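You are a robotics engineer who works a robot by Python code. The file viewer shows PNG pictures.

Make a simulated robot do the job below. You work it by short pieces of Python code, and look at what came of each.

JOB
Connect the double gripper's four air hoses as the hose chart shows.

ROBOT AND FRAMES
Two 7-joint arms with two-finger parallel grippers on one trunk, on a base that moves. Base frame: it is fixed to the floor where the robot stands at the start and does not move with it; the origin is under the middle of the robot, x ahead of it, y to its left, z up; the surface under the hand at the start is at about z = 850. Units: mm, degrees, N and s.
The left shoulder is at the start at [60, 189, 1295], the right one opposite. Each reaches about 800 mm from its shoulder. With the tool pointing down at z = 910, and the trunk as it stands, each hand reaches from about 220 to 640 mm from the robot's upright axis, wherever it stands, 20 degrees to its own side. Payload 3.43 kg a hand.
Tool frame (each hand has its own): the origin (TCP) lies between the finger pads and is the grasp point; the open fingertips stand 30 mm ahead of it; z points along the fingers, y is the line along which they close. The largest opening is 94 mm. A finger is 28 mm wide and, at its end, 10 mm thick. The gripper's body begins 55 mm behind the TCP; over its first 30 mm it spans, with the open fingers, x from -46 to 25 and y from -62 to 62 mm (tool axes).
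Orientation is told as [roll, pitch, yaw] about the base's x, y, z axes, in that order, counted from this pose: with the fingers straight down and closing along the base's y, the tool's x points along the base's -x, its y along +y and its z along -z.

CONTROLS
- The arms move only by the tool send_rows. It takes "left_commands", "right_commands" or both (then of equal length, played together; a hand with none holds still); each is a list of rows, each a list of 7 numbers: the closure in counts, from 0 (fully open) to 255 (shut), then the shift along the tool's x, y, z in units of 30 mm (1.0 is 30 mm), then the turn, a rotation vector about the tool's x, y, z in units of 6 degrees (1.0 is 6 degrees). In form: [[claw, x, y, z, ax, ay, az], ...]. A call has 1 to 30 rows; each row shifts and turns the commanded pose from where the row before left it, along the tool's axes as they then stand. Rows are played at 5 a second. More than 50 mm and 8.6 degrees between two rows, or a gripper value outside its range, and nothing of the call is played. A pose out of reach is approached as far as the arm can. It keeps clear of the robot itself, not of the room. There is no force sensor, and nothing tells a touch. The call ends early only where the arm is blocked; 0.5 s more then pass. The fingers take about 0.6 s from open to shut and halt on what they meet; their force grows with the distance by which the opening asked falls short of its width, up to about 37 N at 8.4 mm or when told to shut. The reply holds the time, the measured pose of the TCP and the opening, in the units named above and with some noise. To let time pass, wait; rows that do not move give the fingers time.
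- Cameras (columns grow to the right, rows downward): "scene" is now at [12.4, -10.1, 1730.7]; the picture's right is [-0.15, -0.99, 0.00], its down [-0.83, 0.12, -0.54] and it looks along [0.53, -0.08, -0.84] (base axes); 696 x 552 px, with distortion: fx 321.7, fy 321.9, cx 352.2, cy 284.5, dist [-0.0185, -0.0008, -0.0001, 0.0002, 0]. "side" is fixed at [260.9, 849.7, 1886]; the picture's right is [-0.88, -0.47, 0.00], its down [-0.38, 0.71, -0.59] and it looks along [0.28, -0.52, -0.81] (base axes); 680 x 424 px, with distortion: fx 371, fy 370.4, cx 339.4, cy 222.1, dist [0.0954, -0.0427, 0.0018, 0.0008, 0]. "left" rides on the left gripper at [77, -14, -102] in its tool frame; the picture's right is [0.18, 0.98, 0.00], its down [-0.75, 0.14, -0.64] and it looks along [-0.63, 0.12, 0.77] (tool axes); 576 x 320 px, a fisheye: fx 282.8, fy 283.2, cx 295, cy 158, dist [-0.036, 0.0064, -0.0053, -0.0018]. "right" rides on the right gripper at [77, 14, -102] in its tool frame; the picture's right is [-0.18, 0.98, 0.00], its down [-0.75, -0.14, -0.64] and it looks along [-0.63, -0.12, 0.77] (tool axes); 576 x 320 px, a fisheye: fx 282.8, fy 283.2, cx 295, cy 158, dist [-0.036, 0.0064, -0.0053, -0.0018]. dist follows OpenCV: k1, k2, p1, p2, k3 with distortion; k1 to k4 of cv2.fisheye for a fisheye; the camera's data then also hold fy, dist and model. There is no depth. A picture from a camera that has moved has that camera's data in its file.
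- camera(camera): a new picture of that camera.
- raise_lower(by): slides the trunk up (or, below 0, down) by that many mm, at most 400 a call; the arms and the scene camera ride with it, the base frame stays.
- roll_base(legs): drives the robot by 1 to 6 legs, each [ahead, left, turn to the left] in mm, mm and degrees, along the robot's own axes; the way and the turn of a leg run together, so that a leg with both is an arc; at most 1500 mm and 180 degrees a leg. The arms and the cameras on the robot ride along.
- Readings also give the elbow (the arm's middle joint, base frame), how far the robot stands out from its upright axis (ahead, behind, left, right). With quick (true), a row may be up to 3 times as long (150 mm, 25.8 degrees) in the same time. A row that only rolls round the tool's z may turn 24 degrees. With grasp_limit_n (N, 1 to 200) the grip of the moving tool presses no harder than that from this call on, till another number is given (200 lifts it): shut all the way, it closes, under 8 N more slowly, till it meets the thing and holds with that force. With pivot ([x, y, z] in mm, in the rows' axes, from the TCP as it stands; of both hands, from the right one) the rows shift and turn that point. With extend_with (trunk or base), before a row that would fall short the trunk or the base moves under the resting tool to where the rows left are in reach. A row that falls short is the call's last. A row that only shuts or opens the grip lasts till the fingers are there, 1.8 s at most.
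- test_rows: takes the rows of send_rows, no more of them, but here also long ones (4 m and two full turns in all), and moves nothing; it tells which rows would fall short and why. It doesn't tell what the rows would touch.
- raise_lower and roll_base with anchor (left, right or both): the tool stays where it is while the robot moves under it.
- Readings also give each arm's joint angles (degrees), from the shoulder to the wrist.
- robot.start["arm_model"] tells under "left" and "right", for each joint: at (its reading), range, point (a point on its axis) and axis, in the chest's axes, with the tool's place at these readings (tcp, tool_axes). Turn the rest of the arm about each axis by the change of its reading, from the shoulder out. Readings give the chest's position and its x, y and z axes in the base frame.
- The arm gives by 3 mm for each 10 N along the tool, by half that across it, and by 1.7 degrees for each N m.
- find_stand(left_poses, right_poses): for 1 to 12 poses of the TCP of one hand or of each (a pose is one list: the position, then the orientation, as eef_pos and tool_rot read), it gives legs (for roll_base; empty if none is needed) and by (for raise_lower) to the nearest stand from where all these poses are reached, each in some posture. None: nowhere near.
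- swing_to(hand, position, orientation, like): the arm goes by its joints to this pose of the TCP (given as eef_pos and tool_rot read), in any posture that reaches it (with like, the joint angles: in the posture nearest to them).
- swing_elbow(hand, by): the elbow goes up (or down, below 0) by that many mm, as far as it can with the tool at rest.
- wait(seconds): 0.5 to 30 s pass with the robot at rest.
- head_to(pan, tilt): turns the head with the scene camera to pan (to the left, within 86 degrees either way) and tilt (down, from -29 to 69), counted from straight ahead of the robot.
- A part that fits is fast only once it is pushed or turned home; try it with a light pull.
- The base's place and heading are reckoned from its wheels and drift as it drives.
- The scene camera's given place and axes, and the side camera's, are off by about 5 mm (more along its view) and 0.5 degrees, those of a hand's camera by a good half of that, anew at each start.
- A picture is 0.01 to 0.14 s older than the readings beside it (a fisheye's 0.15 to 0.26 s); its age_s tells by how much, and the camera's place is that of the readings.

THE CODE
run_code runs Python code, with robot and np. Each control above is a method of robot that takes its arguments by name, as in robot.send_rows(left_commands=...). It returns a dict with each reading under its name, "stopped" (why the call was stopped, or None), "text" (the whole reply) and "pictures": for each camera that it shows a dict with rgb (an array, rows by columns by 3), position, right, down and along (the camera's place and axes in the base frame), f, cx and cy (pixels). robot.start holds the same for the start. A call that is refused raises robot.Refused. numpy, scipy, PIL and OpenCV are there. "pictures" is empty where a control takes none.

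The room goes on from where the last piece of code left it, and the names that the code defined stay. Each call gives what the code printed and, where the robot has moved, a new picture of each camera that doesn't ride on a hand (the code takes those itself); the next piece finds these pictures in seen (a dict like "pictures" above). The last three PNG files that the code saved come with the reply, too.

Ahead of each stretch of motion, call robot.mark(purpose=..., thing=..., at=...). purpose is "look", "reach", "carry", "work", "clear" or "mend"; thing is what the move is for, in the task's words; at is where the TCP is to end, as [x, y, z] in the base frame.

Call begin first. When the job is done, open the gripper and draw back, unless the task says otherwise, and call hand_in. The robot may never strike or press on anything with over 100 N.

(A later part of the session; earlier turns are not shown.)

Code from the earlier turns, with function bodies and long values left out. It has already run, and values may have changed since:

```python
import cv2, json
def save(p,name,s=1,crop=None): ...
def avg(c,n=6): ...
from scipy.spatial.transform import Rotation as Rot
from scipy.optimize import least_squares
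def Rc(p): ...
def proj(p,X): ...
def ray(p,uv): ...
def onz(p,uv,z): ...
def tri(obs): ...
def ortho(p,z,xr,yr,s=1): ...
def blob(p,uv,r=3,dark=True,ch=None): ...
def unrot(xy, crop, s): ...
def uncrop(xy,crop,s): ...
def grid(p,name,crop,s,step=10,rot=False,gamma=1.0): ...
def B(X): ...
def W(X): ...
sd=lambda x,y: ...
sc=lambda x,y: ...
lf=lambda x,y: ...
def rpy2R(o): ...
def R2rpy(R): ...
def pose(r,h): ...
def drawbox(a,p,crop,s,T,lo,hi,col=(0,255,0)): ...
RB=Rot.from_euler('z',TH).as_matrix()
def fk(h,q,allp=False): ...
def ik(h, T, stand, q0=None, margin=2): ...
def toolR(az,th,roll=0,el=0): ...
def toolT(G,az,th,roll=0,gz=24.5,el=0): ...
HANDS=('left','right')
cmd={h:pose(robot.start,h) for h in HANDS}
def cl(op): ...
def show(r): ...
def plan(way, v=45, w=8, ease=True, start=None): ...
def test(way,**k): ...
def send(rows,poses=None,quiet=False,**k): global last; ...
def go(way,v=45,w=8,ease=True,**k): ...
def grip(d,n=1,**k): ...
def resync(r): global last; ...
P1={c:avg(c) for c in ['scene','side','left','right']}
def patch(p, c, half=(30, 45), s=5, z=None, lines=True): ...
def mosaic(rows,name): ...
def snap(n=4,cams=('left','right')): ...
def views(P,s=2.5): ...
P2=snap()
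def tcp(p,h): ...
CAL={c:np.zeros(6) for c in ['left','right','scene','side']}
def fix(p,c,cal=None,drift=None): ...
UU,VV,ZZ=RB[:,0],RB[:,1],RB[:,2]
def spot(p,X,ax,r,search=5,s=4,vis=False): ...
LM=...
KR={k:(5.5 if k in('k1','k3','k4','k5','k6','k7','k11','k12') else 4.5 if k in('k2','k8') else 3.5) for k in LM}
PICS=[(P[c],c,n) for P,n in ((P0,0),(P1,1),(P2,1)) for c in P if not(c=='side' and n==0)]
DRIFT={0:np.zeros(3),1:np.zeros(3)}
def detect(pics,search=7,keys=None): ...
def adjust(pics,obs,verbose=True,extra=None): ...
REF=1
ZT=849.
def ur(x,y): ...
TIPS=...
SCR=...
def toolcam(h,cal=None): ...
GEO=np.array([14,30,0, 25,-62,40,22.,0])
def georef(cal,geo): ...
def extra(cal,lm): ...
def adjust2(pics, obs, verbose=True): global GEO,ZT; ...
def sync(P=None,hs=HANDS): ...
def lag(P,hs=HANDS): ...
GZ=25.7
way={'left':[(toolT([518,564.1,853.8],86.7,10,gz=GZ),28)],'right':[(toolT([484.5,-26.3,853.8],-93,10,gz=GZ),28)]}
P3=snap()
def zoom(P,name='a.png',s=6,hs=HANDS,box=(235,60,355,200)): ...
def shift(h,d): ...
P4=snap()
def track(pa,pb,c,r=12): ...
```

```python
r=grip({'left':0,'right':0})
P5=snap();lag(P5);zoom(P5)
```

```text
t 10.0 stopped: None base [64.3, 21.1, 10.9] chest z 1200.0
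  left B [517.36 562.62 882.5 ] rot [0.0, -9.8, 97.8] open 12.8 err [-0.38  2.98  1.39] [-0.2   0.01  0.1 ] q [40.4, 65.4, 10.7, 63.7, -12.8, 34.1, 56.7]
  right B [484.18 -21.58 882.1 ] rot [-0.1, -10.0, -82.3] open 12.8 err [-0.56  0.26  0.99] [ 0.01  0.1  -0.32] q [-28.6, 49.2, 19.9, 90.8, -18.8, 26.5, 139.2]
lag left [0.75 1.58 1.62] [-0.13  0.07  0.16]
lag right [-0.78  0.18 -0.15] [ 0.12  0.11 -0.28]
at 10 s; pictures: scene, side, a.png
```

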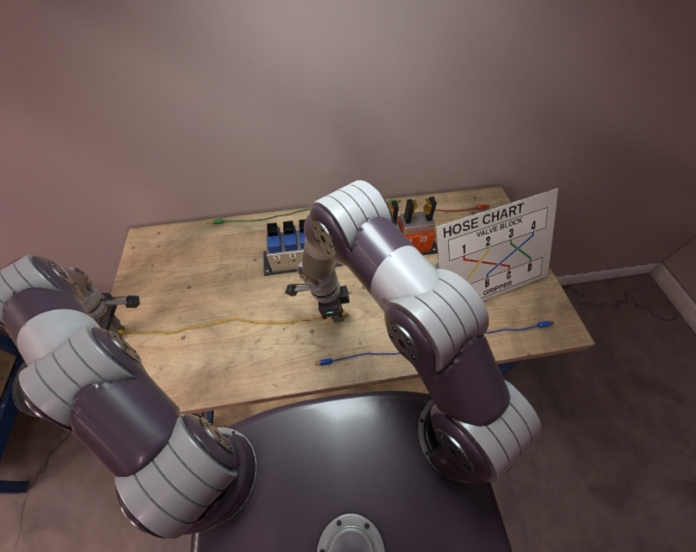

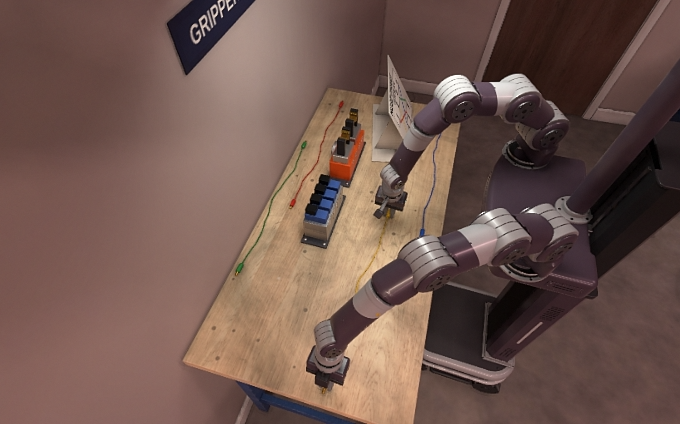

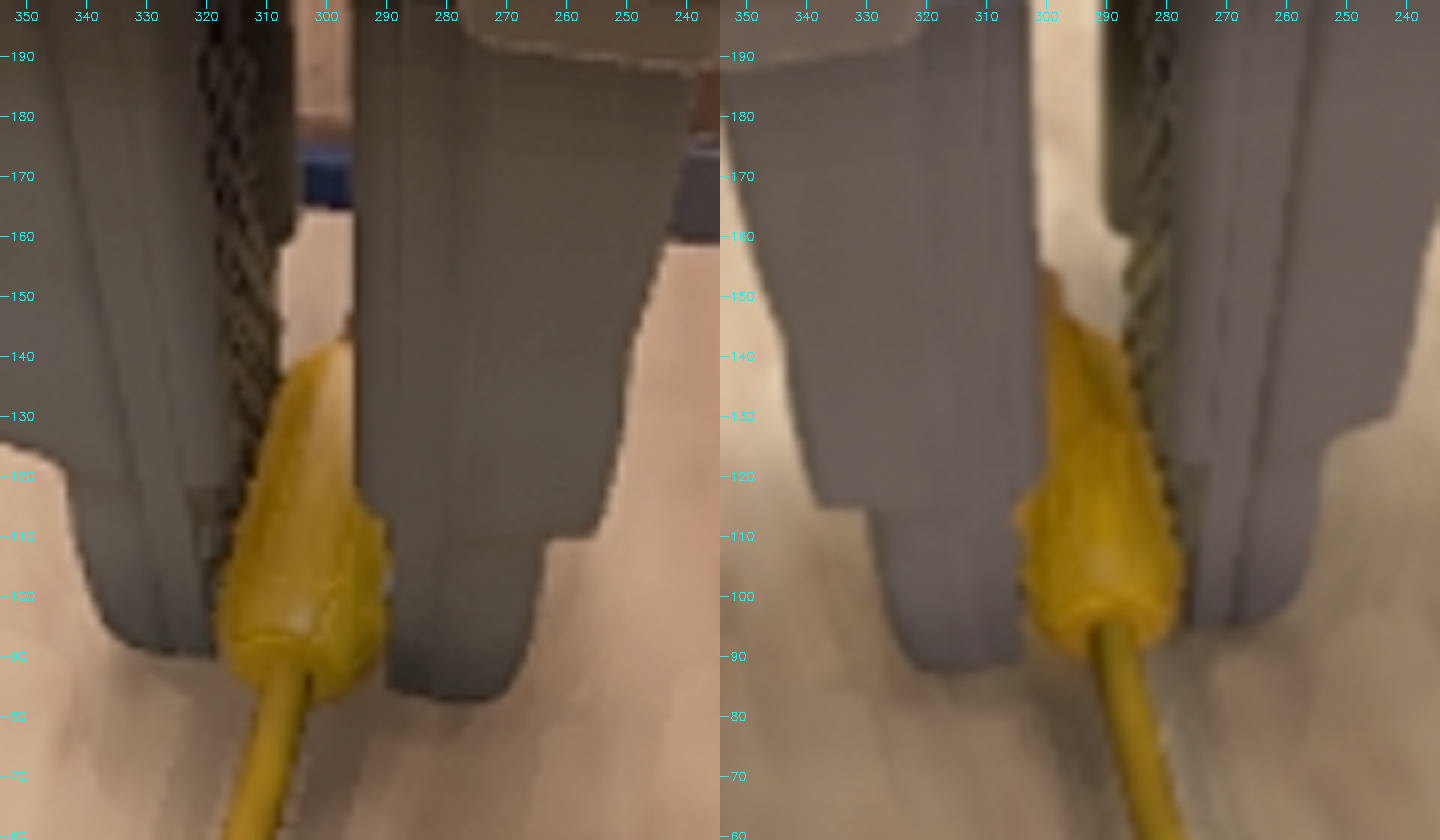

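```python
from scipy.sparse import lil_matrix
def fix2(p,c,d,cal=None,drift=None):
    q=fix(p,c,cal,drift)
    if c in HANDS:
        P,_=tcp(p,c);D=Rot.from_rotvec(np.radians(d[3:])).as_matrix()
        q['position']=P+D@(q['position']-P)+d[:3];q['right'],q['down'],q['along']=D@q['right'],D@q['down'],D@q['along']
    elif c=='scene':
        D=Rot.from_rotvec(np.radians(d[3:])).as_matrix();q['position']=q['position']+d[:3];q['right'],q['down'],q['along']=D@q['right'],D@q['down'],D@q['along']
    return q
DP={}
SP=np.array([.9,.9,.9,.08,.08,.08])
def georef(cal,geo):
    res=[]
    for p,h,op,a,b in TIPS:
        q=toolcam(h,cal[h]);res+=list((proj(q,[[geo[0],op/2+geo[2],geo[1]],[geo[0],-op/2-geo[2],geo[1]]])-np.array([a,b])).ravel()/.7)
    for h in HANDS:
        q=toolcam(h,cal[h]);res+=list((proj(q,[[geo[3],y,geo[4]+(geo[7] if i in(0,3) else 0)] for i,y in enumerate((geo[5],geo[6],-geo[6],-geo[5]))])-np.array(SCR[h])).ravel()/.5)
    res+=[(geo[0]-12)/3,(geo[1]-30)/1,geo[2]/1.5,(geo[3]-25)/1.5,geo[7]/.3]
    return np.array(res)
def adjust3(pics,obs,verbose=True):
    global GEO,ZT,FS
    keys=[k for k in LM if sum(o[1]==k for o in obs)>=2];obs=[o for o in obs if o[1] in keys]
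    cams=list(CAL);ds=[d for d in DRIFT if d!=REF]
    by={}
    for i,k,uv in obs: by.setdefault(i,[]).append((k,uv))
    ids=list(by)
    x0=np.r_[np.concatenate([CAL[c] for c in cams]),np.concatenate([DRIFT[d] for d in ds]),np.concatenate([LM[k] for k in keys]),np.concatenate([DP.get(i,np.zeros(6)) for i in ids]),GEO,ZT]
    def un(x):
        cal={c:x[6*i:6*i+6] for i,c in enumerate(cams)};o=6*len(cams);dr={d:x[o+3*i:o+3*i+3] for i,d in enumerate(ds)};dr[REF]=np.zeros(3);o+=3*len(ds)
        lm={k:x[o+3*i:o+3*i+3] for i,k in enumerate(keys)};o+=3*len(keys)
        return cal,dr,lm,{j:x[o+6*i:o+6*i+6] for i,j in enumerate(ids)},x[-9:-1],x[-1]
    def f(x,split=False):
        cal,dr,lm,dp,geo,zt=un(x);res=[]
        for i,l in by.items():
            p,c,n=pics[i];q=fix2(p,c,dp[i],cal[c],dr[n]);res.append((proj(q,[lm[k] for k,_ in l])-np.array([uv for _,uv in l])).ravel()/.2)
        if split: return res
        for i in ids: res.append(dp[i]/SP)
        for c in cams: res.append(cal[c]/(np.array([2,2,4,.3,.3,.3]) if c in HANDS else np.array([5,5,8,.5,.5,.5])))
        for d in ds: res.append(dr[d]/np.array([10,10,1]))
        res.append([(lm[k][2]-zt)/.05 for k in keys if k[0]=='k']+[(zt-850.2)/.5])
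        for row in ('1234','ABCD'):
            a=[lm[k] for k in row];res+=[(a[0]-2*a[1]+a[2])/.05,(a[1]-2*a[2]+a[3])/.05,[(a[0][2]-a[3][2])/.05]]
        res.append(georef(cal,geo))
        return np.concatenate(res)
    s=least_squares(f,x0,loss='soft_l1',f_scale=1.5,max_nfev=25);cal,dr,lm,dp,GEO,ZT=un(s.x)
    CAL.update(cal);DRIFT.update(dr);LM.update(lm);DP.update(dp)
    sig=np.sqrt(np.diag(np.linalg.pinv(s.jac.T@s.jac)));sc_,_,sl,sd_,sg,sz=un(sig)
    if verbose:
        for (i,l),r_ in zip(by.items(),f(s.x,True)): print(i,pics[i][1],dp[i],' '.join(f'{k}:{np.hypot(*e)*.2:.1f}' for (k,_),e in zip(l,r_.reshape(-1,2))))
        print('geo res',georef(cal,GEO).round(1))
    for c in cams: print(c,cal[c],'+-',sc_[c])
    print('geo',GEO,'drift',dr,'table',round(ZT,2),'+-',round(sz,2))
    for k in keys:
        if k[0]!='k': print(k,B(lm[k]),'+-',sl[k])
for P in (P3,P4,P5): PICS+=[(P[h],h,1) for h in HANDS]
obs=detect(PICS,4)
import time;t0=time.time();adjust3(PICS,obs);print(time.time()-t0)
views(P5)
```

```text
0 scene [ 0.1  -0.08  0.02  0.   -0.   -0.01] k1:0.0 k2:0.0 k3:0.1 k4:0.0 k5:0.1 k6:0.0 k7:0.0 k8:0.1 k9:0.1 k10:0.0 k11:0.0 k13:0.1 k14:0.1 k16:0.2 2:0.1 3:0.0 4:0.0
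1 left [-0.04  0.27 -0.43 -0.01 -0.    0.01] k1:0.1 k2:0.1 k4:0.1 k5:0.1 k6:0.0 k8:0.1 k10:0.1 k12:0.1 k14:0.1 k15:0.0 k16:0.2 1:0.1 2:0.1 3:0.1 4:0.0 B:0.1 C:0.0 D:0.1
2 right [-0.07 -0.19 -0.09 -0.07  0.   -0.  ] k1:0.1 k3:0.0 k4:0.1 k5:0.1 k6:0.1 k7:0.0 k8:0.1 k9:0.0 k10:0.1 k12:0.1 k14:0.1 k16:0.3 1:0.1 2:0.1 A:0.0 B:0.0 C:0.0 D:0.0
3 scene [ 0.01 -0.    0.09 -0.    0.01  0.02] k1:0.0 k2:0.0 k3:0.1 k4:0.0 k6:0.1 k7:0.1 k8:0.2 k9:0.1 k10:0.1 k12:0.1 k14:0.1 k15:0.0 1:0.0 2:0.1 3:0.0 4:0.1
4 side [-0.  0.  0. -0. -0.  0.] k3:0.0 k4:0.0 k5:0.0 k6:0.0 k7:0.0 k8:0.1 k9:0.0 k10:0.0 k11:0.0 k12:0.0 k13:0.0 k14:0.1 k15:0.0 k16:0.1
5 left [-0.91  0.33  0.49 -0.03  0.   -0.02] k1:0.0 k2:0.0 k4:0.0 k6:0.1 k15:0.0 k16:0.1 1:0.0 4:0.0 A:0.1 B:0.1 C:0.0 D:0.1
6 right [ 0.39  1.1   0.24  0.11 -0.01  0.02] k1:0.1 k2:0.0 k3:0.1 k5:0.1 k6:0.1 k7:0.0 k9:0.0 k10:0.0 k11:0.0 k12:0.0 k13:0.1 k15:0.1 k16:0.2 4:0.0 A:0.0 B:0.1 C:0.1 D:0.1
7 left [ 0.08  1.19  0.01 -0.    0.02  0.  ] k12:0.1 k15:0.1
8 right [-0.6   0.08  0.47  0.01 -0.01 -0.02] k1:0.1 k2:0.0 4:0.0 A:0.1 B:0.1
9 left [ 0.25 -0.77 -0.41 -0.    0.   -0.01] k15:0.0
10 right [ 0.22 -0.42 -0.44  0.    0.04  0.04] k1:0.1 k2:0.1 A:0.2 B:0.1
11 left [ 0.1 -0.2 -0.1 -0.   0.  -0. ] k15:0.0
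12 right [ 0.33 -0.07  0.53 -0.    0.01 -0.02] k1:0.1 k2:0.0 k9:0.0 A:0.1 B:0.1
13 left [-0.25 -0.39 -0.47 -0.    0.01 -0.  ] k15:0.0
14 right [ 0.28 -0.49  0.54 -0.01 -0.   -0.02] k1:0.0 k2:0.0 k9:0.0 A:0.1 B:0.1
geo res [-0.4 -0.2  0.2  0.5  1.4 -0.8 -0.1 -0.7  0.8 -0.1  0.3  1.1 -0.2  0.7  0.5 -0.5  0.1  0.  -0.3 -0.1  0.2 -0.3 -0.5  0.2 -1.1 -0.4  0.5  0.5 -0.1 -0.1 -0.4
  0.2  0.4 -0.5  0.7 -0.2  0.1]
left [-2.7   0.39  6.92  0.06 -0.   -0.23] +- [0.24 0.57 0.53 0.1  0.08 0.06]
right [-0.33 -0.42  0.66  0.03 -0.1  -0.23] +- [0.21 0.57 0.54 0.07 0.08 0.06]
scene [ 2.19 -7.11 -2.24  0.13  0.03  0.03] +- [1.54 2.02 1.6  0.13 0.11 0.08]
side [ 1.32  1.15 -3.65 -0.06 -0.06  0.09] +- [2.84 2.65 2.01 0.12 0.13 0.09]
geo [ 13.07  29.49   1.11  24.68 -65.46  38.98  21.39   0.03] drift {0: array([-0.84,  0.36,  0.11]), 1: array([0., 0., 0.])} table 850.07 +- 0.48
1 [653.46 123.43 900.37] +- [0.6  0.45 0.61]
2 [653.94  79.42 900.37] +- [0.6  0.43 0.61]
3 [654.43  35.41 900.37] +- [0.62 0.44 0.61]
4 [654.91  -8.6  900.37] +- [0.66 0.48 0.61]
A [ 656.8  -166.56  900.26] +- [0.67 0.62 0.54]
B [ 657.29 -210.55  900.25] +- [0.68 0.66 0.54]
C [ 657.79 -254.55  900.25] +- [0.72 0.72 0.54]
D [ 658.28 -298.55  900.25] +- [0.77 0.79 0.54]
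34.335461139678955
at 10 s; pictures: left.png, right.png
```

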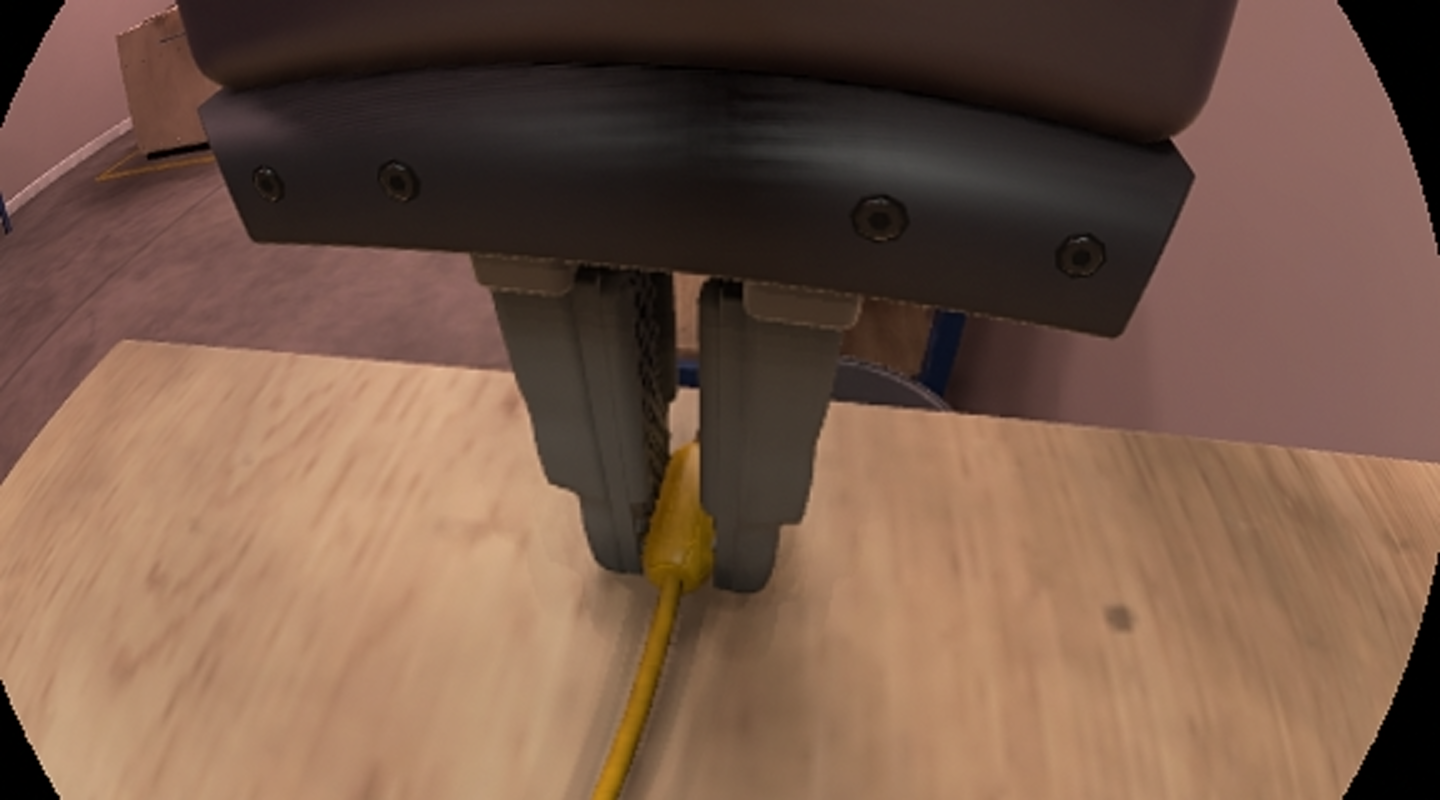

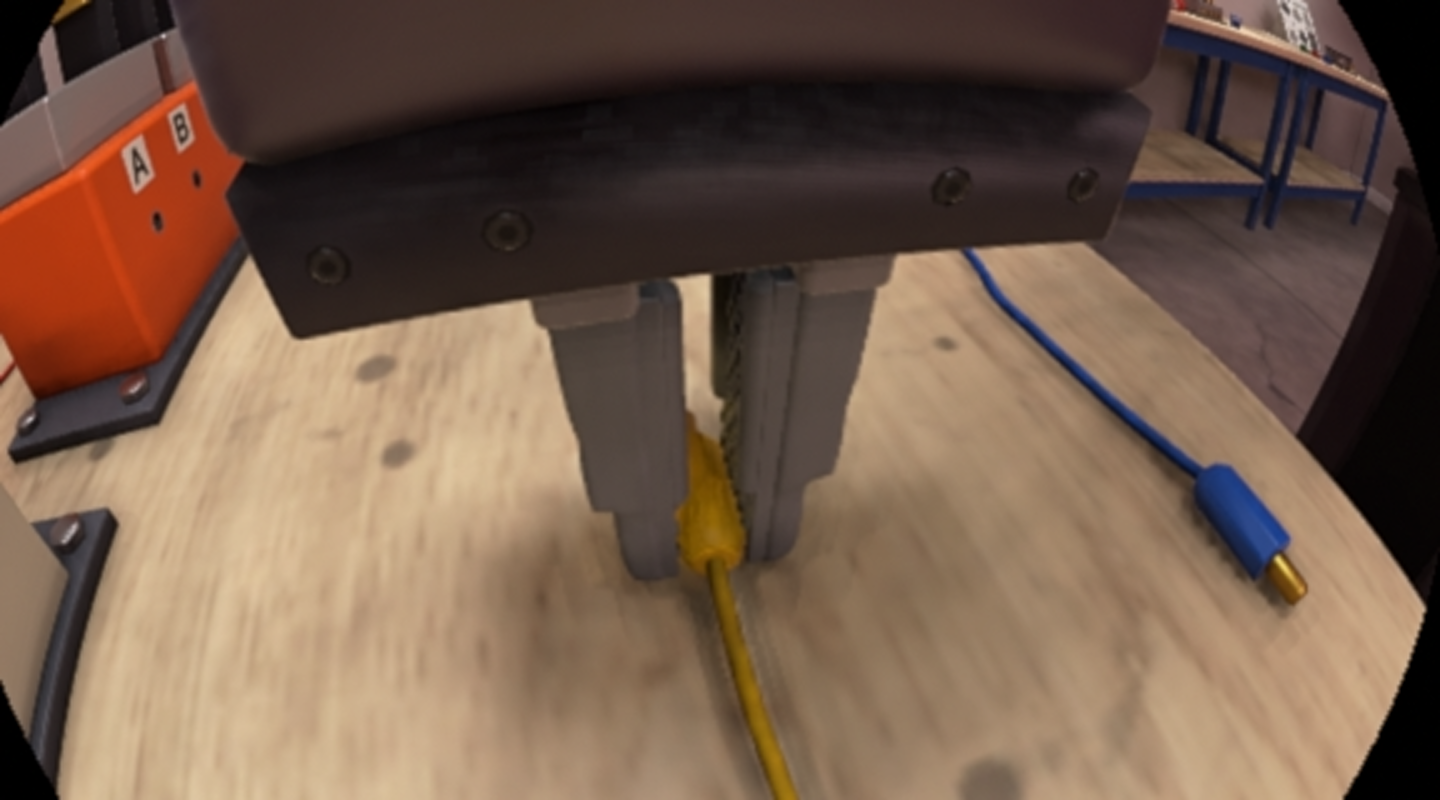

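```python
PL=dict(af=14.,L=26.,ch=2.5,rr=4.6,sr=3.25,sl=14.)
def plugrings(F,d,up,pl=None):
    # F centre of body's front face, d axis to the tip
    pl=pl or PL;s=np.cross(up,d);s/=np.linalg.norm(s);u=np.cross(d,s)
    a=np.radians(np.arange(8)*45+22.5);Rr=pl['af']/2/np.cos(np.pi/8);o=np.outer(np.cos(a),s)+np.outer(np.sin(a),u)
    a=np.radians(np.arange(16)*22.5);c=np.outer(np.cos(a),s)+np.outer(np.sin(a),u)
    return [F+o*Rr,F-d*pl['L']+o*Rr,F-d*(pl['L']+pl['ch'])+o*pl['rr'],F+c*pl['sr'],F+d*pl['sl']+c*pl['sr']]
def drawplug(p,F,d,up,s=8,half=45,col=(255,0,255),ctr=None,extra=()):
    c=proj(p,F-5*d)[0] if ctr is None else ctr;x0=int(np.clip(c[0]-half,0,576-2*half));y0=int(np.clip(c[1]-half,0,320-2*half))
    a=p['rgb'][y0:y0+2*half,x0:x0+2*half];a=(255*(a/255.)**.8).astype(np.uint8);a=cv2.resize(a,None,fx=s,fy=s,interpolation=cv2.INTER_CUBIC)
    f=lambda X:((proj(p,X)-[x0,y0]+.5)*s-.5)
    rg=[f(x) for x in plugrings(F,d,up)]
    for pts in (np.vstack(rg[:3]),np.vstack(rg[3:])):
        cv2.polylines(a,[(cv2.convexHull(pts.astype(np.float32))*16).astype(np.int32)],True,col,1,cv2.LINE_AA,4)
    cv2.polylines(a,[(rg[2]*16).astype(np.int32)],True,(0,255,255),1,cv2.LINE_AA,4)
    for X in extra: cv2.polylines(a,[(f(X)*16).astype(np.int32)],True,(0,255,0),1,cv2.LINE_AA,4)
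    return np.ascontiguousarray(a[::-1,::-1])
def dirB(az,el=0): return W([np.cos(np.radians(az))*np.cos(np.radians(el)),np.sin(np.radians(az))*np.cos(np.radians(el)),np.sin(np.radians(el))])
def cam(i): p,c,n=PICS[i];return fix2(p,c,DP.get(i,np.zeros(6)),drift=DRIFT[n])
mosaic([[patch(cam(8),(361,21,ZT+7),s=8),patch(cam(14),(361,21,ZT+7),s=8)],[patch(cam(7),(515,565,ZT+7),s=8),patch(cam(8),(482,-29,ZT+7),s=8)]],'a.png')
grid(P5['right'],'b.png',(40,65,115,145),11,rot=True)
```

```text
at 10 s; pictures: a.png, b.png
```

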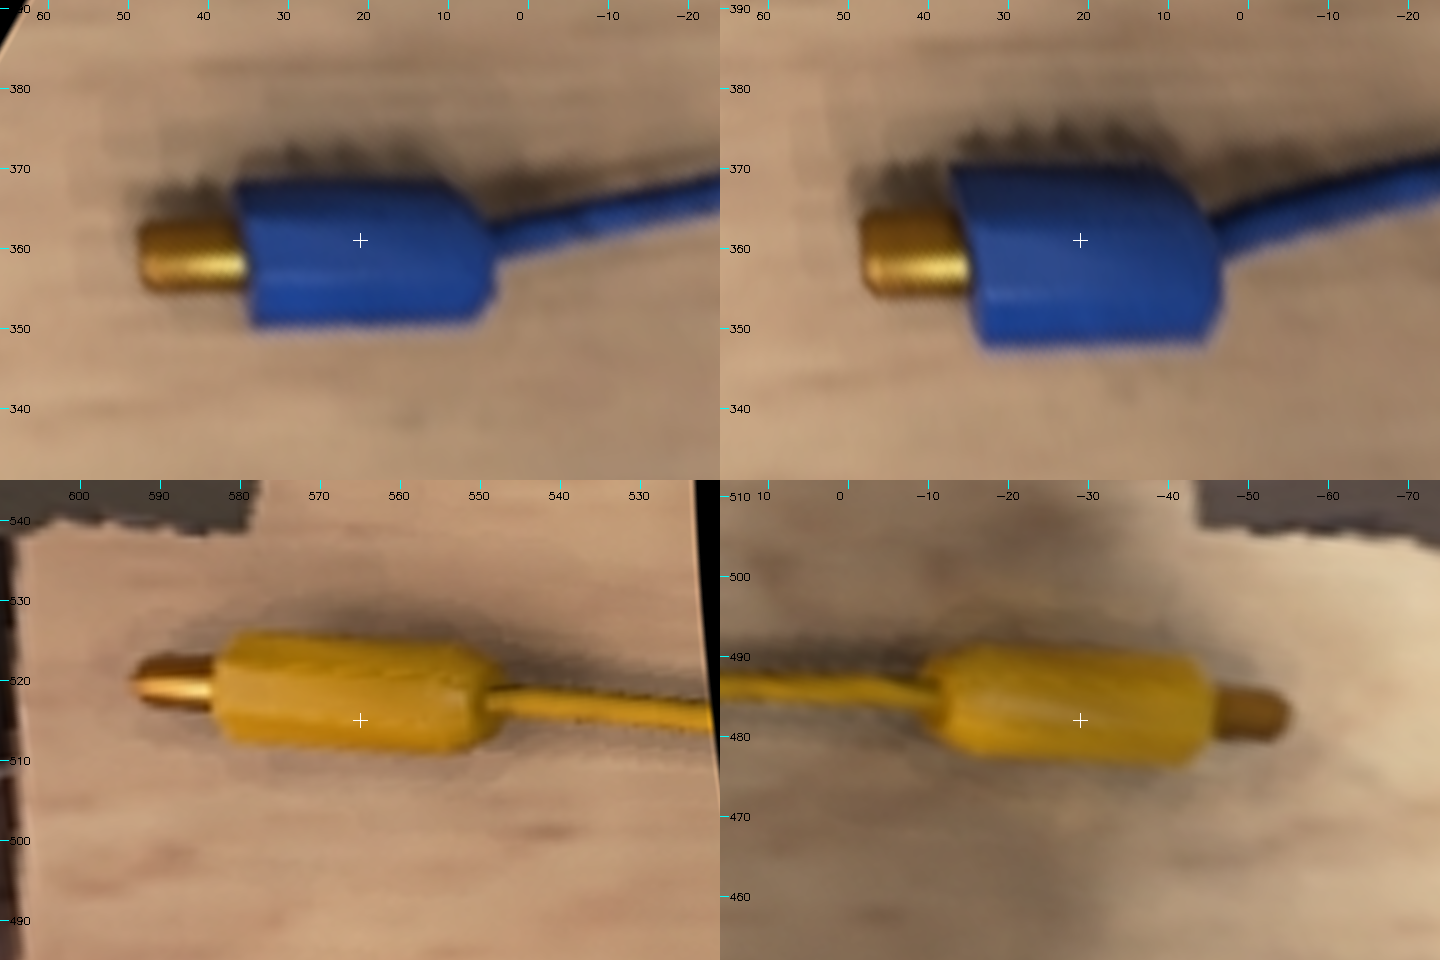

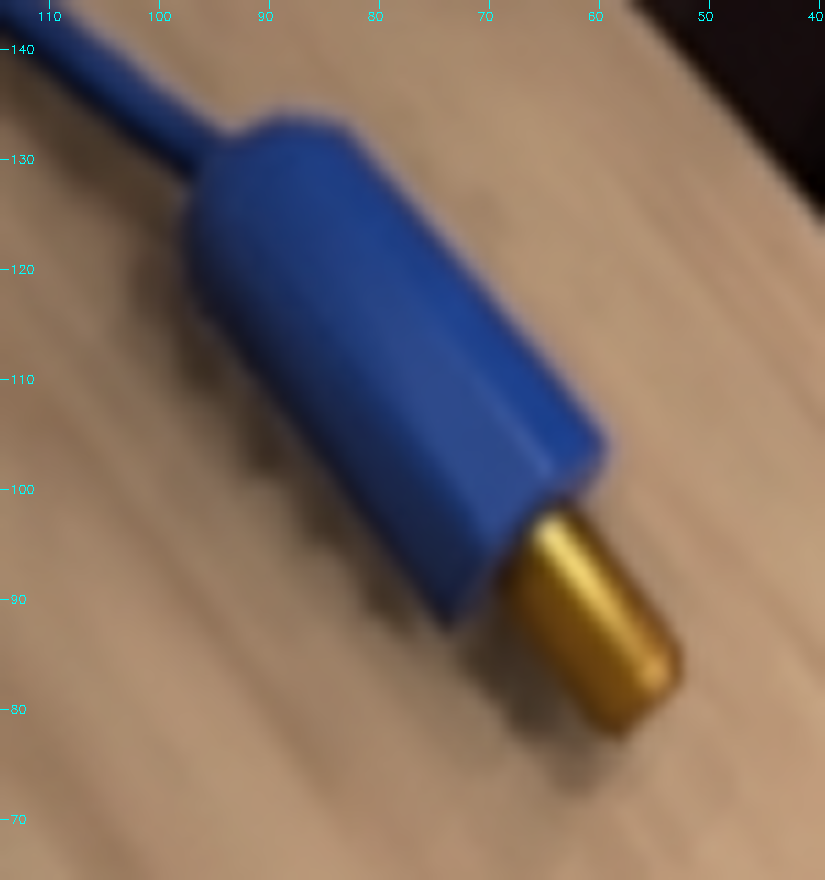

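```python
from scipy.ndimage import map_coordinates
PL=dict(af=14.,L=27.,ch=3.,rr=4.8,sr=3.25,sl=12.8)
def sil(p,F,d,up,pl=None):
    rg=plugrings(F,d,up,pl);out=[];hulls=[]
    for V in (np.vstack(rg[:3]),np.vstack(rg[3:])):
        uv=proj(p,V);hulls.append((cv2.convexHull(uv.astype(np.float32),returnPoints=False).ravel(),uv))
    off=0
    for n,(idx,uv) in enumerate(hulls):
        oh=hulls[1-n][1][hulls[1-n][0]].astype(np.float32);c=uv[idx].mean(0)
        for a,b in zip(idx,np.roll(idx,-1)):
            L=np.linalg.norm(uv[b]-uv[a]);m=int(L/1.5+.5)
            if m==0: continue
            t=(uv[b]-uv[a])/L;nr=np.array([t[1],-t[0]]);nr*=np.sign(nr@(uv[a]-c))
            for f in (np.arange(m)+.5)/m:
                x=uv[a]*(1-f)+uv[b]*f
                if cv2.pointPolygonTest(oh,(float(x[0]),float(x[1])),True)>-1.5: continue
                out.append((a+off,b+off,f,x,nr))
        off+=len(uv)
    return out
def edges(p,S,w,mask=None,rear=None):
    im=p['rgb'].astype(float);ts=np.linspace(-w,w,41);E=[]
    for a,b,f,x,nr in S:
        if mask is not None and not mask(x): continue
        if rear is not None and rear(x): continue
        q=x+ts[:,None]*nr;pr=np.stack([map_coordinates(im[...,k],[q[:,1],q[:,0]],order=1,mode='nearest') for k in range(3)],1)
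        ci,co=pr[:5].mean(0),pr[-5:].mean(0)
        if np.linalg.norm(ci-co)<25: continue
        s=np.clip((pr-co)@(ci-co)/((ci-co)@(ci-co)),0,1);t=-w+2*w*s.mean()
        E.append((a,b,f,x+t*nr,nr))
    return E
def fitplug(p,x0,mk,sig,mask=None,ws=(4,3,2.2,2.2)):
    x0=np.array(x0,float);x=x0.copy();sig=np.array(sig,float)
    for w in ws:
        F,d,up=mk(x)[:3];pl=mk(x)[3] if len(mk(x))>3 else None
        h0,h1=proj(p,[F-d*29,F-d*45]);hd=(h1-h0)/np.linalg.norm(h1-h0)
        rear=lambda y:(y-h0)@hd>0 and abs(np.cross(hd,y-h0))<5.5*150/np.linalg.norm(F-p['position'])+1
        E=edges(p,sil(p,F,d,up,pl),w,mask,rear)
        A=np.array([e[0] for e in E]);Bi=np.array([e[1] for e in E]);f=np.array([e[2] for e in E])[:,None];X=np.array([e[3] for e in E]);N=np.array([e[4] for e in E])
        def res(x):
            uv=proj(p,np.vstack(plugrings(*mk(x))));return np.r_[((uv[A]*(1-f)+uv[Bi]*f-X)*N).sum(1)/.4,(x-x0)/sig]
        s=least_squares(res,x,loss='cauchy');x=s.x
    return x,len(E),np.median(abs(s.fun[:len(E)]))*.4
def mkT(x): return W(x[:3]),dirB(x[3]),ZZ
def mkT2(x): return W(x[:3]),dirB(x[3]),ZZ,dict(af=x[4],L=x[5],ch=x[6],rr=x[7],sr=x[8],sl=x[9])
ims=[]
import warnings;warnings.filterwarnings('ignore')
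for i,x0 in [(7,[519,578.5,857.07,86.7]),(9,[519,578.5,857.07,86.7]),(11,[519,578.5,857.07,86.7]),(8,[483,-41,857.07,-93]),(10,[483,-41,857.07,-93]),(12,[483,-41,857.07,-93]),(8,[359,35,857.07,91]),(14,[359,35,857.07,91])]:
    q=cam(i);x,n,e=fitplug(q,x0+list(PL.values()),mkT2,[5,5,.01,5,1,2,1,1,1,2]);print(i,x,n,round(e,2));ims.append(drawplug(q,*mkT(x),s=4))
mosaic([ims[:4],ims[4:]],'a.png')
```

```text
7 [519.4  578.5  857.07  85.25  13.43  25.57   3.95   5.32   2.37  13.06] 92 0.13
9 [518.79 578.4  857.07  86.45  13.6   25.56   4.55   4.84   3.5   11.93] 105 0.08
11 [519.4  578.42 857.07  86.72  13.51  25.37   4.38   4.84   3.42  12.13] 104 0.07
8 [483.24 -40.54 857.07 -93.21  13.27  24.4    4.73   4.6    3.33  12.09] 81 0.07
10 [483.16 -39.81 857.07 -93.98  13.81  25.29   3.5    4.78   3.16  12.68] 96 0.1
12 [483.47 -40.01 857.07 -93.48  13.93  24.88   4.36   4.66   2.98  12.77] 92 0.14
8 [358.83  35.06 857.07  93.31  13.85  25.55   3.28   5.08   1.35  13.87] 82 0.14
14 [359.72  34.96 857.07  90.67  13.51  25.95   3.19   4.65   2.3   13.41] 97 0.13
at 10 s; pictures: a.png
```

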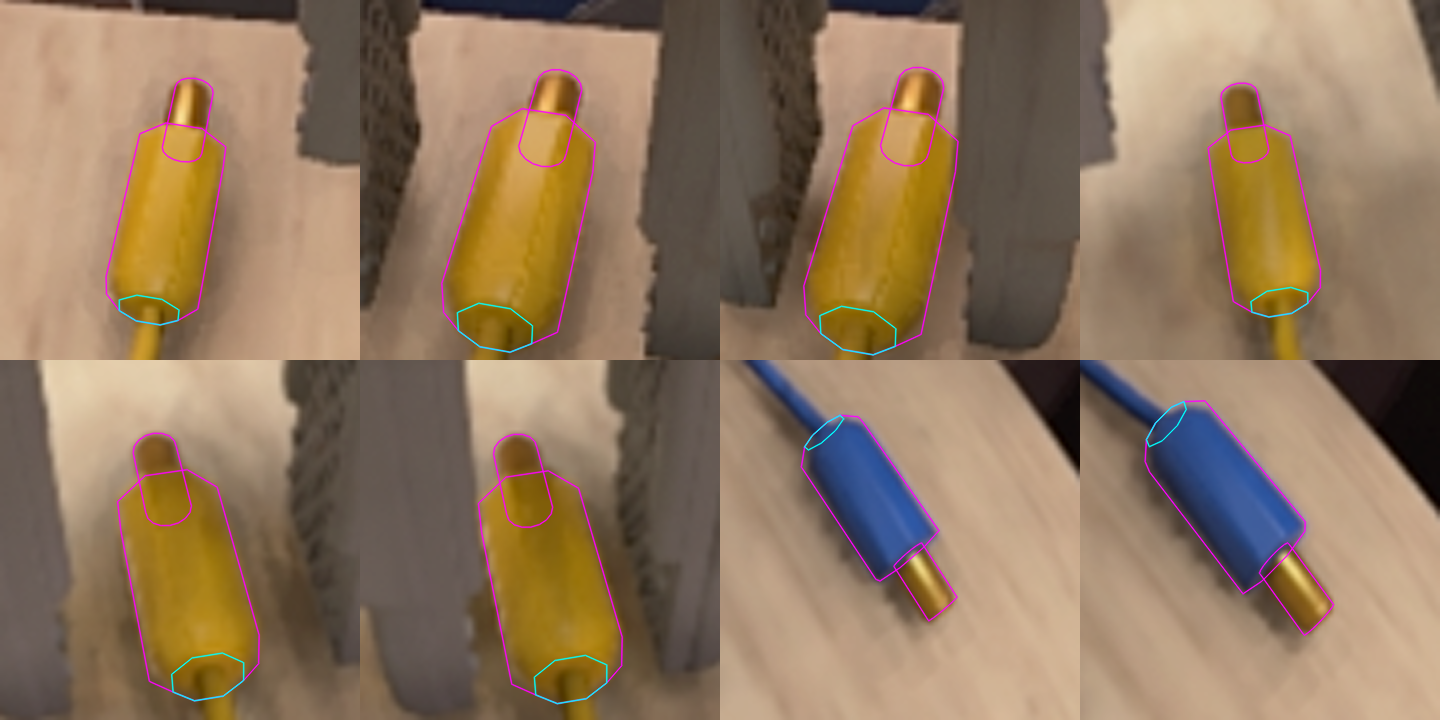

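```python
PL=dict(af=13.65,L=25.4,ch=4.3,rr=4.8,sr=3.25,sl=12.4)
def toolof(q,h):
    tc=toolcam(h);R=Rc(q).T@Rc(tc);return q['position']-R@tc['position'],R
def held(p,h):
    q=toolcam(h);q['rgb']=p['rgb'];return q
def mkH(x):
    # x: F in tool, pitch, yaw
    t,y=np.radians(x[3:5]);return np.array(x[:3]),np.array([-np.cos(t)*np.cos(y),np.sin(y),np.sin(t)*np.cos(y)]),np.array([-np.sin(t),0,-np.cos(t)])
MASK={'left':lambda x:x[0]>297.5 or (x[1]<108),'right':lambda x:x[0]<298 or x[1]<110}
HP={};ims=[]
for h,i,j,x0 in [('left',11,13,[519,578.5,856.9,86.7]),('right',12,14,[483,-40,856.9,-93])]:
    q=cam(i);x,n,e=fitplug(q,x0,mkT,[5,5,.01,5]);P,R=toolof(q,h);F=R.T@(W(x[:3])-P);d=R.T@dirB(x[3]);print(h,'open',B(P),F,np.degrees([np.arctan2(d[2],-d[0]),np.arcsin(d[1])]))
    x0=[*F,np.degrees(np.arctan2(d[2],-d[0])),0]
    x,n,e=fitplug(held(P5[h],h),x0,mkH,[2,2,.2,.2,2],MASK[h],ws=(3,2.2,2.2));print(' closed',x,n,e);HP[h]=x
    ims.append(drawplug(held(P5[h],h),*mkH(x)))
mosaic([ims],'a.png')
FACE=0.65
def portT(h,k,gap,roll=0,dv=0,dz=0,az=0,el=0,hp=None):
    # tool pose with the body's front face 'gap' before port k
    x=HP[h] if hp is None else hp;F,d,up=mkH(x);Mt=np.array([d,np.cross(up,d),up]).T
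    Mw=RB@Rot.from_euler('z',FACE+az,degrees=True).as_matrix()@Rot.from_euler('y',-el,degrees=True).as_matrix()@Rot.from_euler('x',roll,degrees=True).as_matrix()
    u,s,vt=np.linalg.svd(Mw@Mt.T);R=u@vt
    X=LM[k]-gap*dirB(FACE)+dv*dirB(FACE+90)+dz*ZZ
    return X-R@F,R
way={'left':[(toolT([530,535,890],78,10),None),(toolT([575,300,925],38,10),None),(portT('left','2',24),None)],
     'right':[(toolT([492,-26,890],-84,10),None),(toolT([560,-95,925],-42,10),None),(portT('right','A',60),None)]}
test(way,v=40)
for h in HANDS: print(B(way[h][-1][0][0]),R2rpy(way[h][-1][0][1]))
```

```text
left open [518.71 562.33 881.63] [-11.89   0.24  27.09] [ 9.58 -0.01]
 closed [-12.57  -0.11  27.13   9.52  -0.3 ] 61 0.18209134306022498
right open [484.56 -21.73 881.26] [-14.35   0.01  27.21] [9.81 0.15]
 closed [-15.79  -0.89  30.95   9.71  -0.32] 62 0.19051812338321758
15 rows; every row is in reach
[613.06  78.98 925.05] [-0.   -9.52 11.95]
[ 576.   -166.71  928.1 ] [ 0.   -9.71 11.97]
at 10 s; pictures: scene, side, a.png
```

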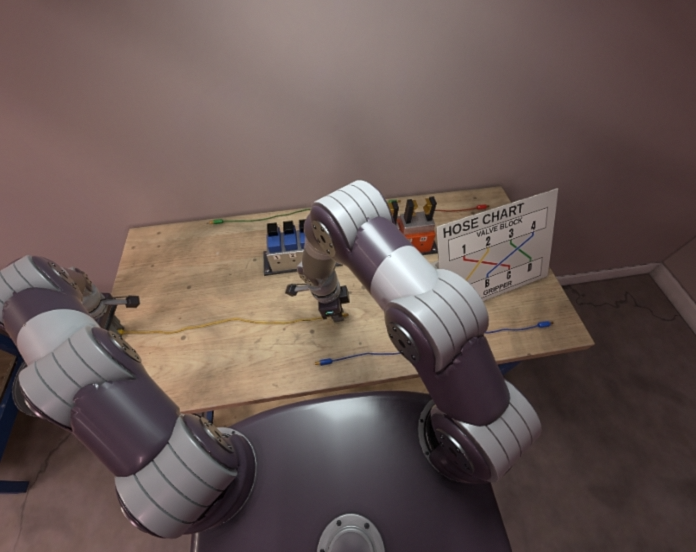

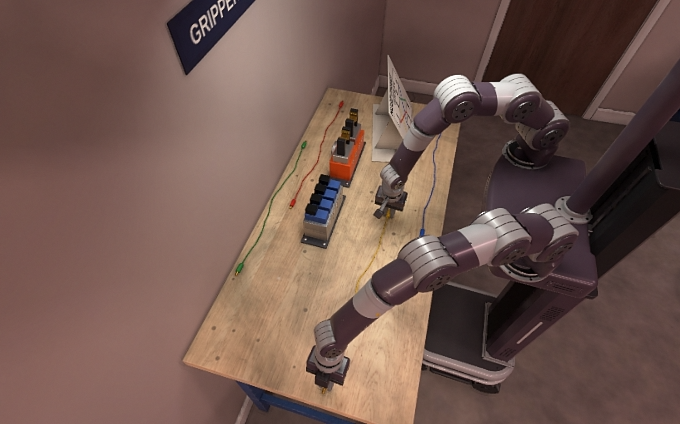

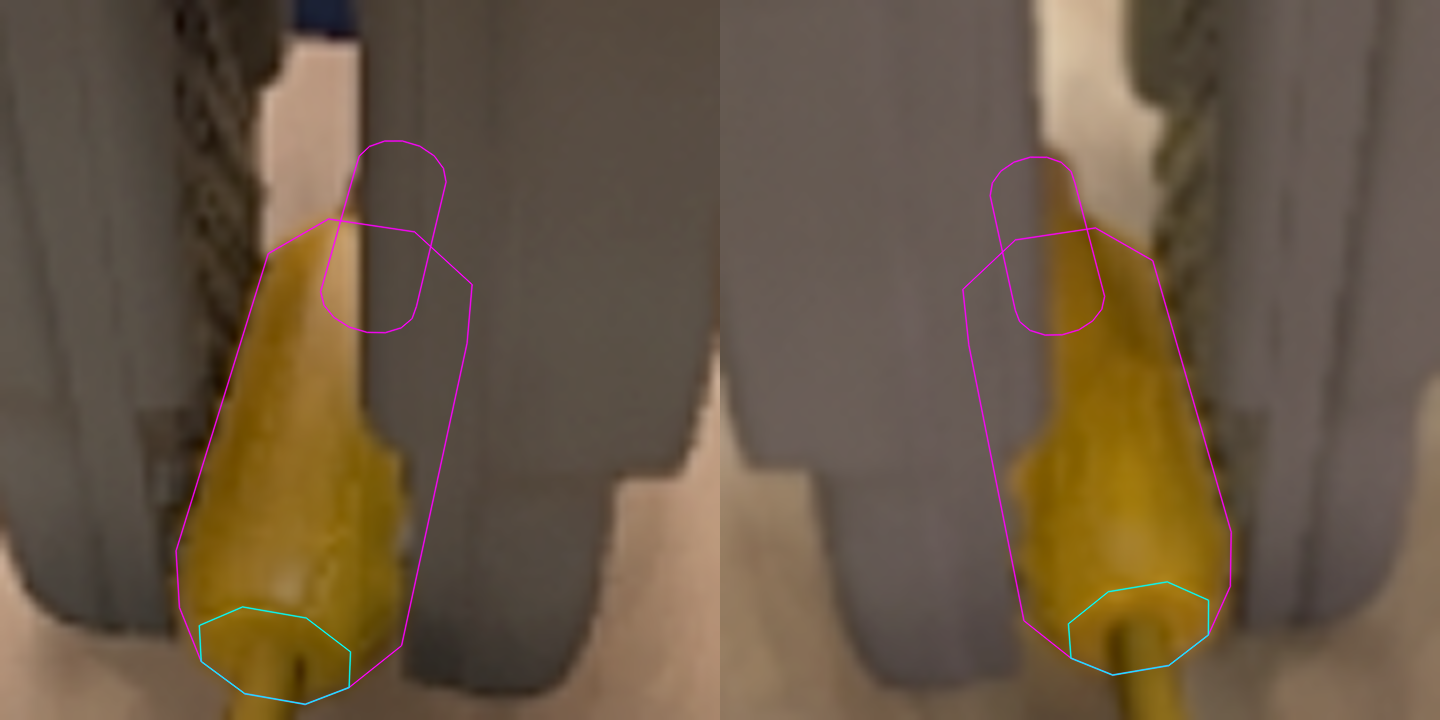

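```python
def ony(q,uv,y):
    v=ray(q,uv);return q['position']+v*(y-q['position'][1])/v[1]
ims=[]
for h,P,box,y in [('left',P1,(365,95,425,185),48.3),('right',P1,(185,95,245,185),-48.2)]:
    q=held(P[h],h);a=grid(q,None,box,10,rot=True,gamma=.6)
    for xx in (-14,-10,10,14):
        uv=(proj(q,[[xx,y,z] for z in np.linspace(-10,30,9)])-box[:2]+.5)*10;uv=np.array([600,900])-uv
        cv2.polylines(a,[uv.astype(np.int32)],False,(255,0,0) if abs(xx)==14 else (0,255,0),1)
    uv=(proj(q,[[xx,y,30] for xx in np.linspace(-14,14,9)])-box[:2]+.5)*10;cv2.polylines(a,[(np.array([600,900])-uv).astype(np.int32)],False,(255,0,0),1)
    ims.append(a)
mosaic([ims],'a.png')
```

```text
at 10 s; pictures: a.png
```

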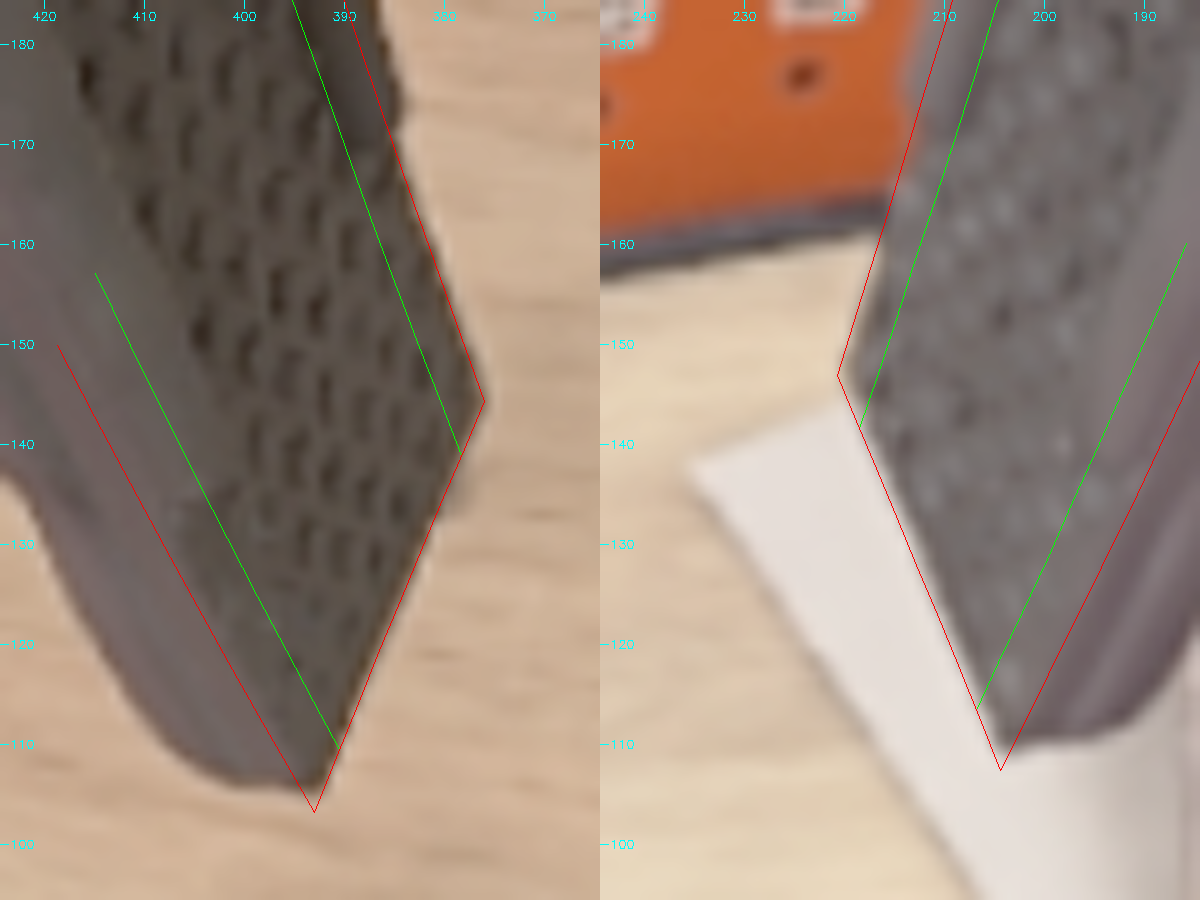

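```python
robot.mark(purpose='mend',thing='grip on the yellow plugs',at=list(cmd['left'][0]))
r=grip({'left':20,'right':20},quiet=True)
r=go({'left':[((cmd['left'][0]-5.6*dirB(86.7),cmd['left'][1]),20)],'right':[((cmd['right'][0]-3.6*dirB(-93),cmd['right'][1]),20)]})
P6=snap();lag(P6)
for h in HANDS: PICS.append((P6[h],h,1))
def locate(p,h,n=1,search=4,keys=None,verbose=True,d0=None):
    # refine one picture's pose on the landmarks
    d=np.zeros(6) if d0 is None else np.array(d0,float);dr=DRIFT[n]
    for it in range(2):
        q=fix2(p,h,d,drift=dr);ob=[]
        for k in (keys or LM):
            X=LM[k];kn=k[0]=='k'
            if not kn and -(X-q['position'])@UU/np.linalg.norm(X-q['position'])>-.3: continue
            o=spot(q,X,(UU,VV) if kn else (ZZ,dirB(FACE+90)),KR[k] if kn else 4,search if it==0 else 2)
            if o is None: continue
            if kn and (o['con']<.07 or o['ring']>1.1*o['con'] or o['col'][0]<1.1*o['col'][2]+10 or o['col'][0]<90): continue
            if not kn and (o['con']<.2 or o['ring']>.9*o['con'] or o['col'][0]<60): continue
            ob.append((k,o['uv']))
        if not ob: print('no landmarks');return q,d
        XX=np.array([LM[k] for k,_ in ob]);U=np.array([u for _,u in ob])
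        def f(d):
            e=(proj(fix2(p,h,d,drift=dr),XX)-U)/.25;m=np.hypot(*e.T)[:,None];e=e*np.sqrt(np.log1p((m/3)**2)*9)/np.maximum(m,1e-9)
            return np.r_[e.ravel(),d/SP]
        s=least_squares(f,d);d=s.x
    q=fix2(p,h,d,drift=dr);sg=np.sqrt(np.diag(np.linalg.inv(s.jac.T@s.jac)))
    if verbose: print(h,'dpose',B(d[:3]),d[3:],'+-',sg[:3],' '.join(f'{k}:{np.linalg.norm(proj(q,LM[k])[0]-u):.1f}' for k,u in ob))
    return q,d
def fitsub(p,x0,mk,free,mask=None,ws=(4,3,2.2,2.2),sig=None):
    x0=np.array(x0,float)
    def mk2(y):
        x=x0.copy();x[free]=y;return mk(x)
    y,n,e=fitplug(p,x0[free],mk2,sig or [20]*len(free),mask,ws);x=x0.copy();x[free]=y;return x,n,e
def intool(q,h,x):
    P,R=toolof(q,h);F=R.T@(W(x[:3])-P);d=R.T@dirB(x[3]);return np.r_[F,np.degrees([np.arctan2(d[2],-d[0]),np.arcsin(d[1])])]
ims=[];Q6={}
for h,x0 in [('left',[519,578.5,856.9,86.7]),('right',[483,-40,856.9,-93])]:
    q,d=locate(P6[h],h);Q6[h]=q;x,n,e=fitsub(q,x0,mkT,[0,1,3]);HP[h]=intool(q,h,x);print(x,n,e,'tool',HP[h],B(toolof(q,h)[0]));ims.append(drawplug(q,*mkT(x)))
mosaic([ims],'a.png')
```

```text
t 11.4 stopped: None base [64.3, 21.1, 10.9] chest z 1200.0
  left B [517.48 555.36 882.8 ] rot [0.0, -9.7, 97.8] open 19.3 err [0.06 1.31 1.69] [-0.3   0.02  0.1 ] q [39.9, 64.6, 11.2, 64.6, -13.1, 33.6, 57.5]
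  right B [484.61 -18.3  882.9 ] rot [0.1, -10.0, -82.2] open 19.7 err [-0.31 -0.06  1.79] [-0.01 -0.1  -0.18] q [-29.1, 49.5, 19.7, 90.3, -18.9, 27.0, 139.7]
lag left [2.15 1.36 2.57] [-0.22  0.14  0.01]
lag right [0.64 1.36 1.86] [ 0.04  0.03 -0.32]
left dpose [-1.62  0.61 -0.75] [-0.    0.02  0.01] +- [0.4  0.55 0.64] k15:0.1
[518.21 578.83 856.9   87.12] 83 0.18700753002081422 tool [-18.03   0.98  29.52   9.77   0.4 ] [517.95 556.02 882.93]
right dpose [-1.17 -1.72 -0.56] [-0.02 -0.04 -0.02] +- [0.18 0.21 0.21] k1:0.0 k2:0.2 k9:0.2 A:0.0 B:0.2
[482.84 -40.11 856.9  -94.43] 85 0.224534337109884 tool [-16.8   -0.3   28.86   9.99  -1.09] [484.39 -18.61 882.41]
at 11 s; pictures: scene, side, a.png
```

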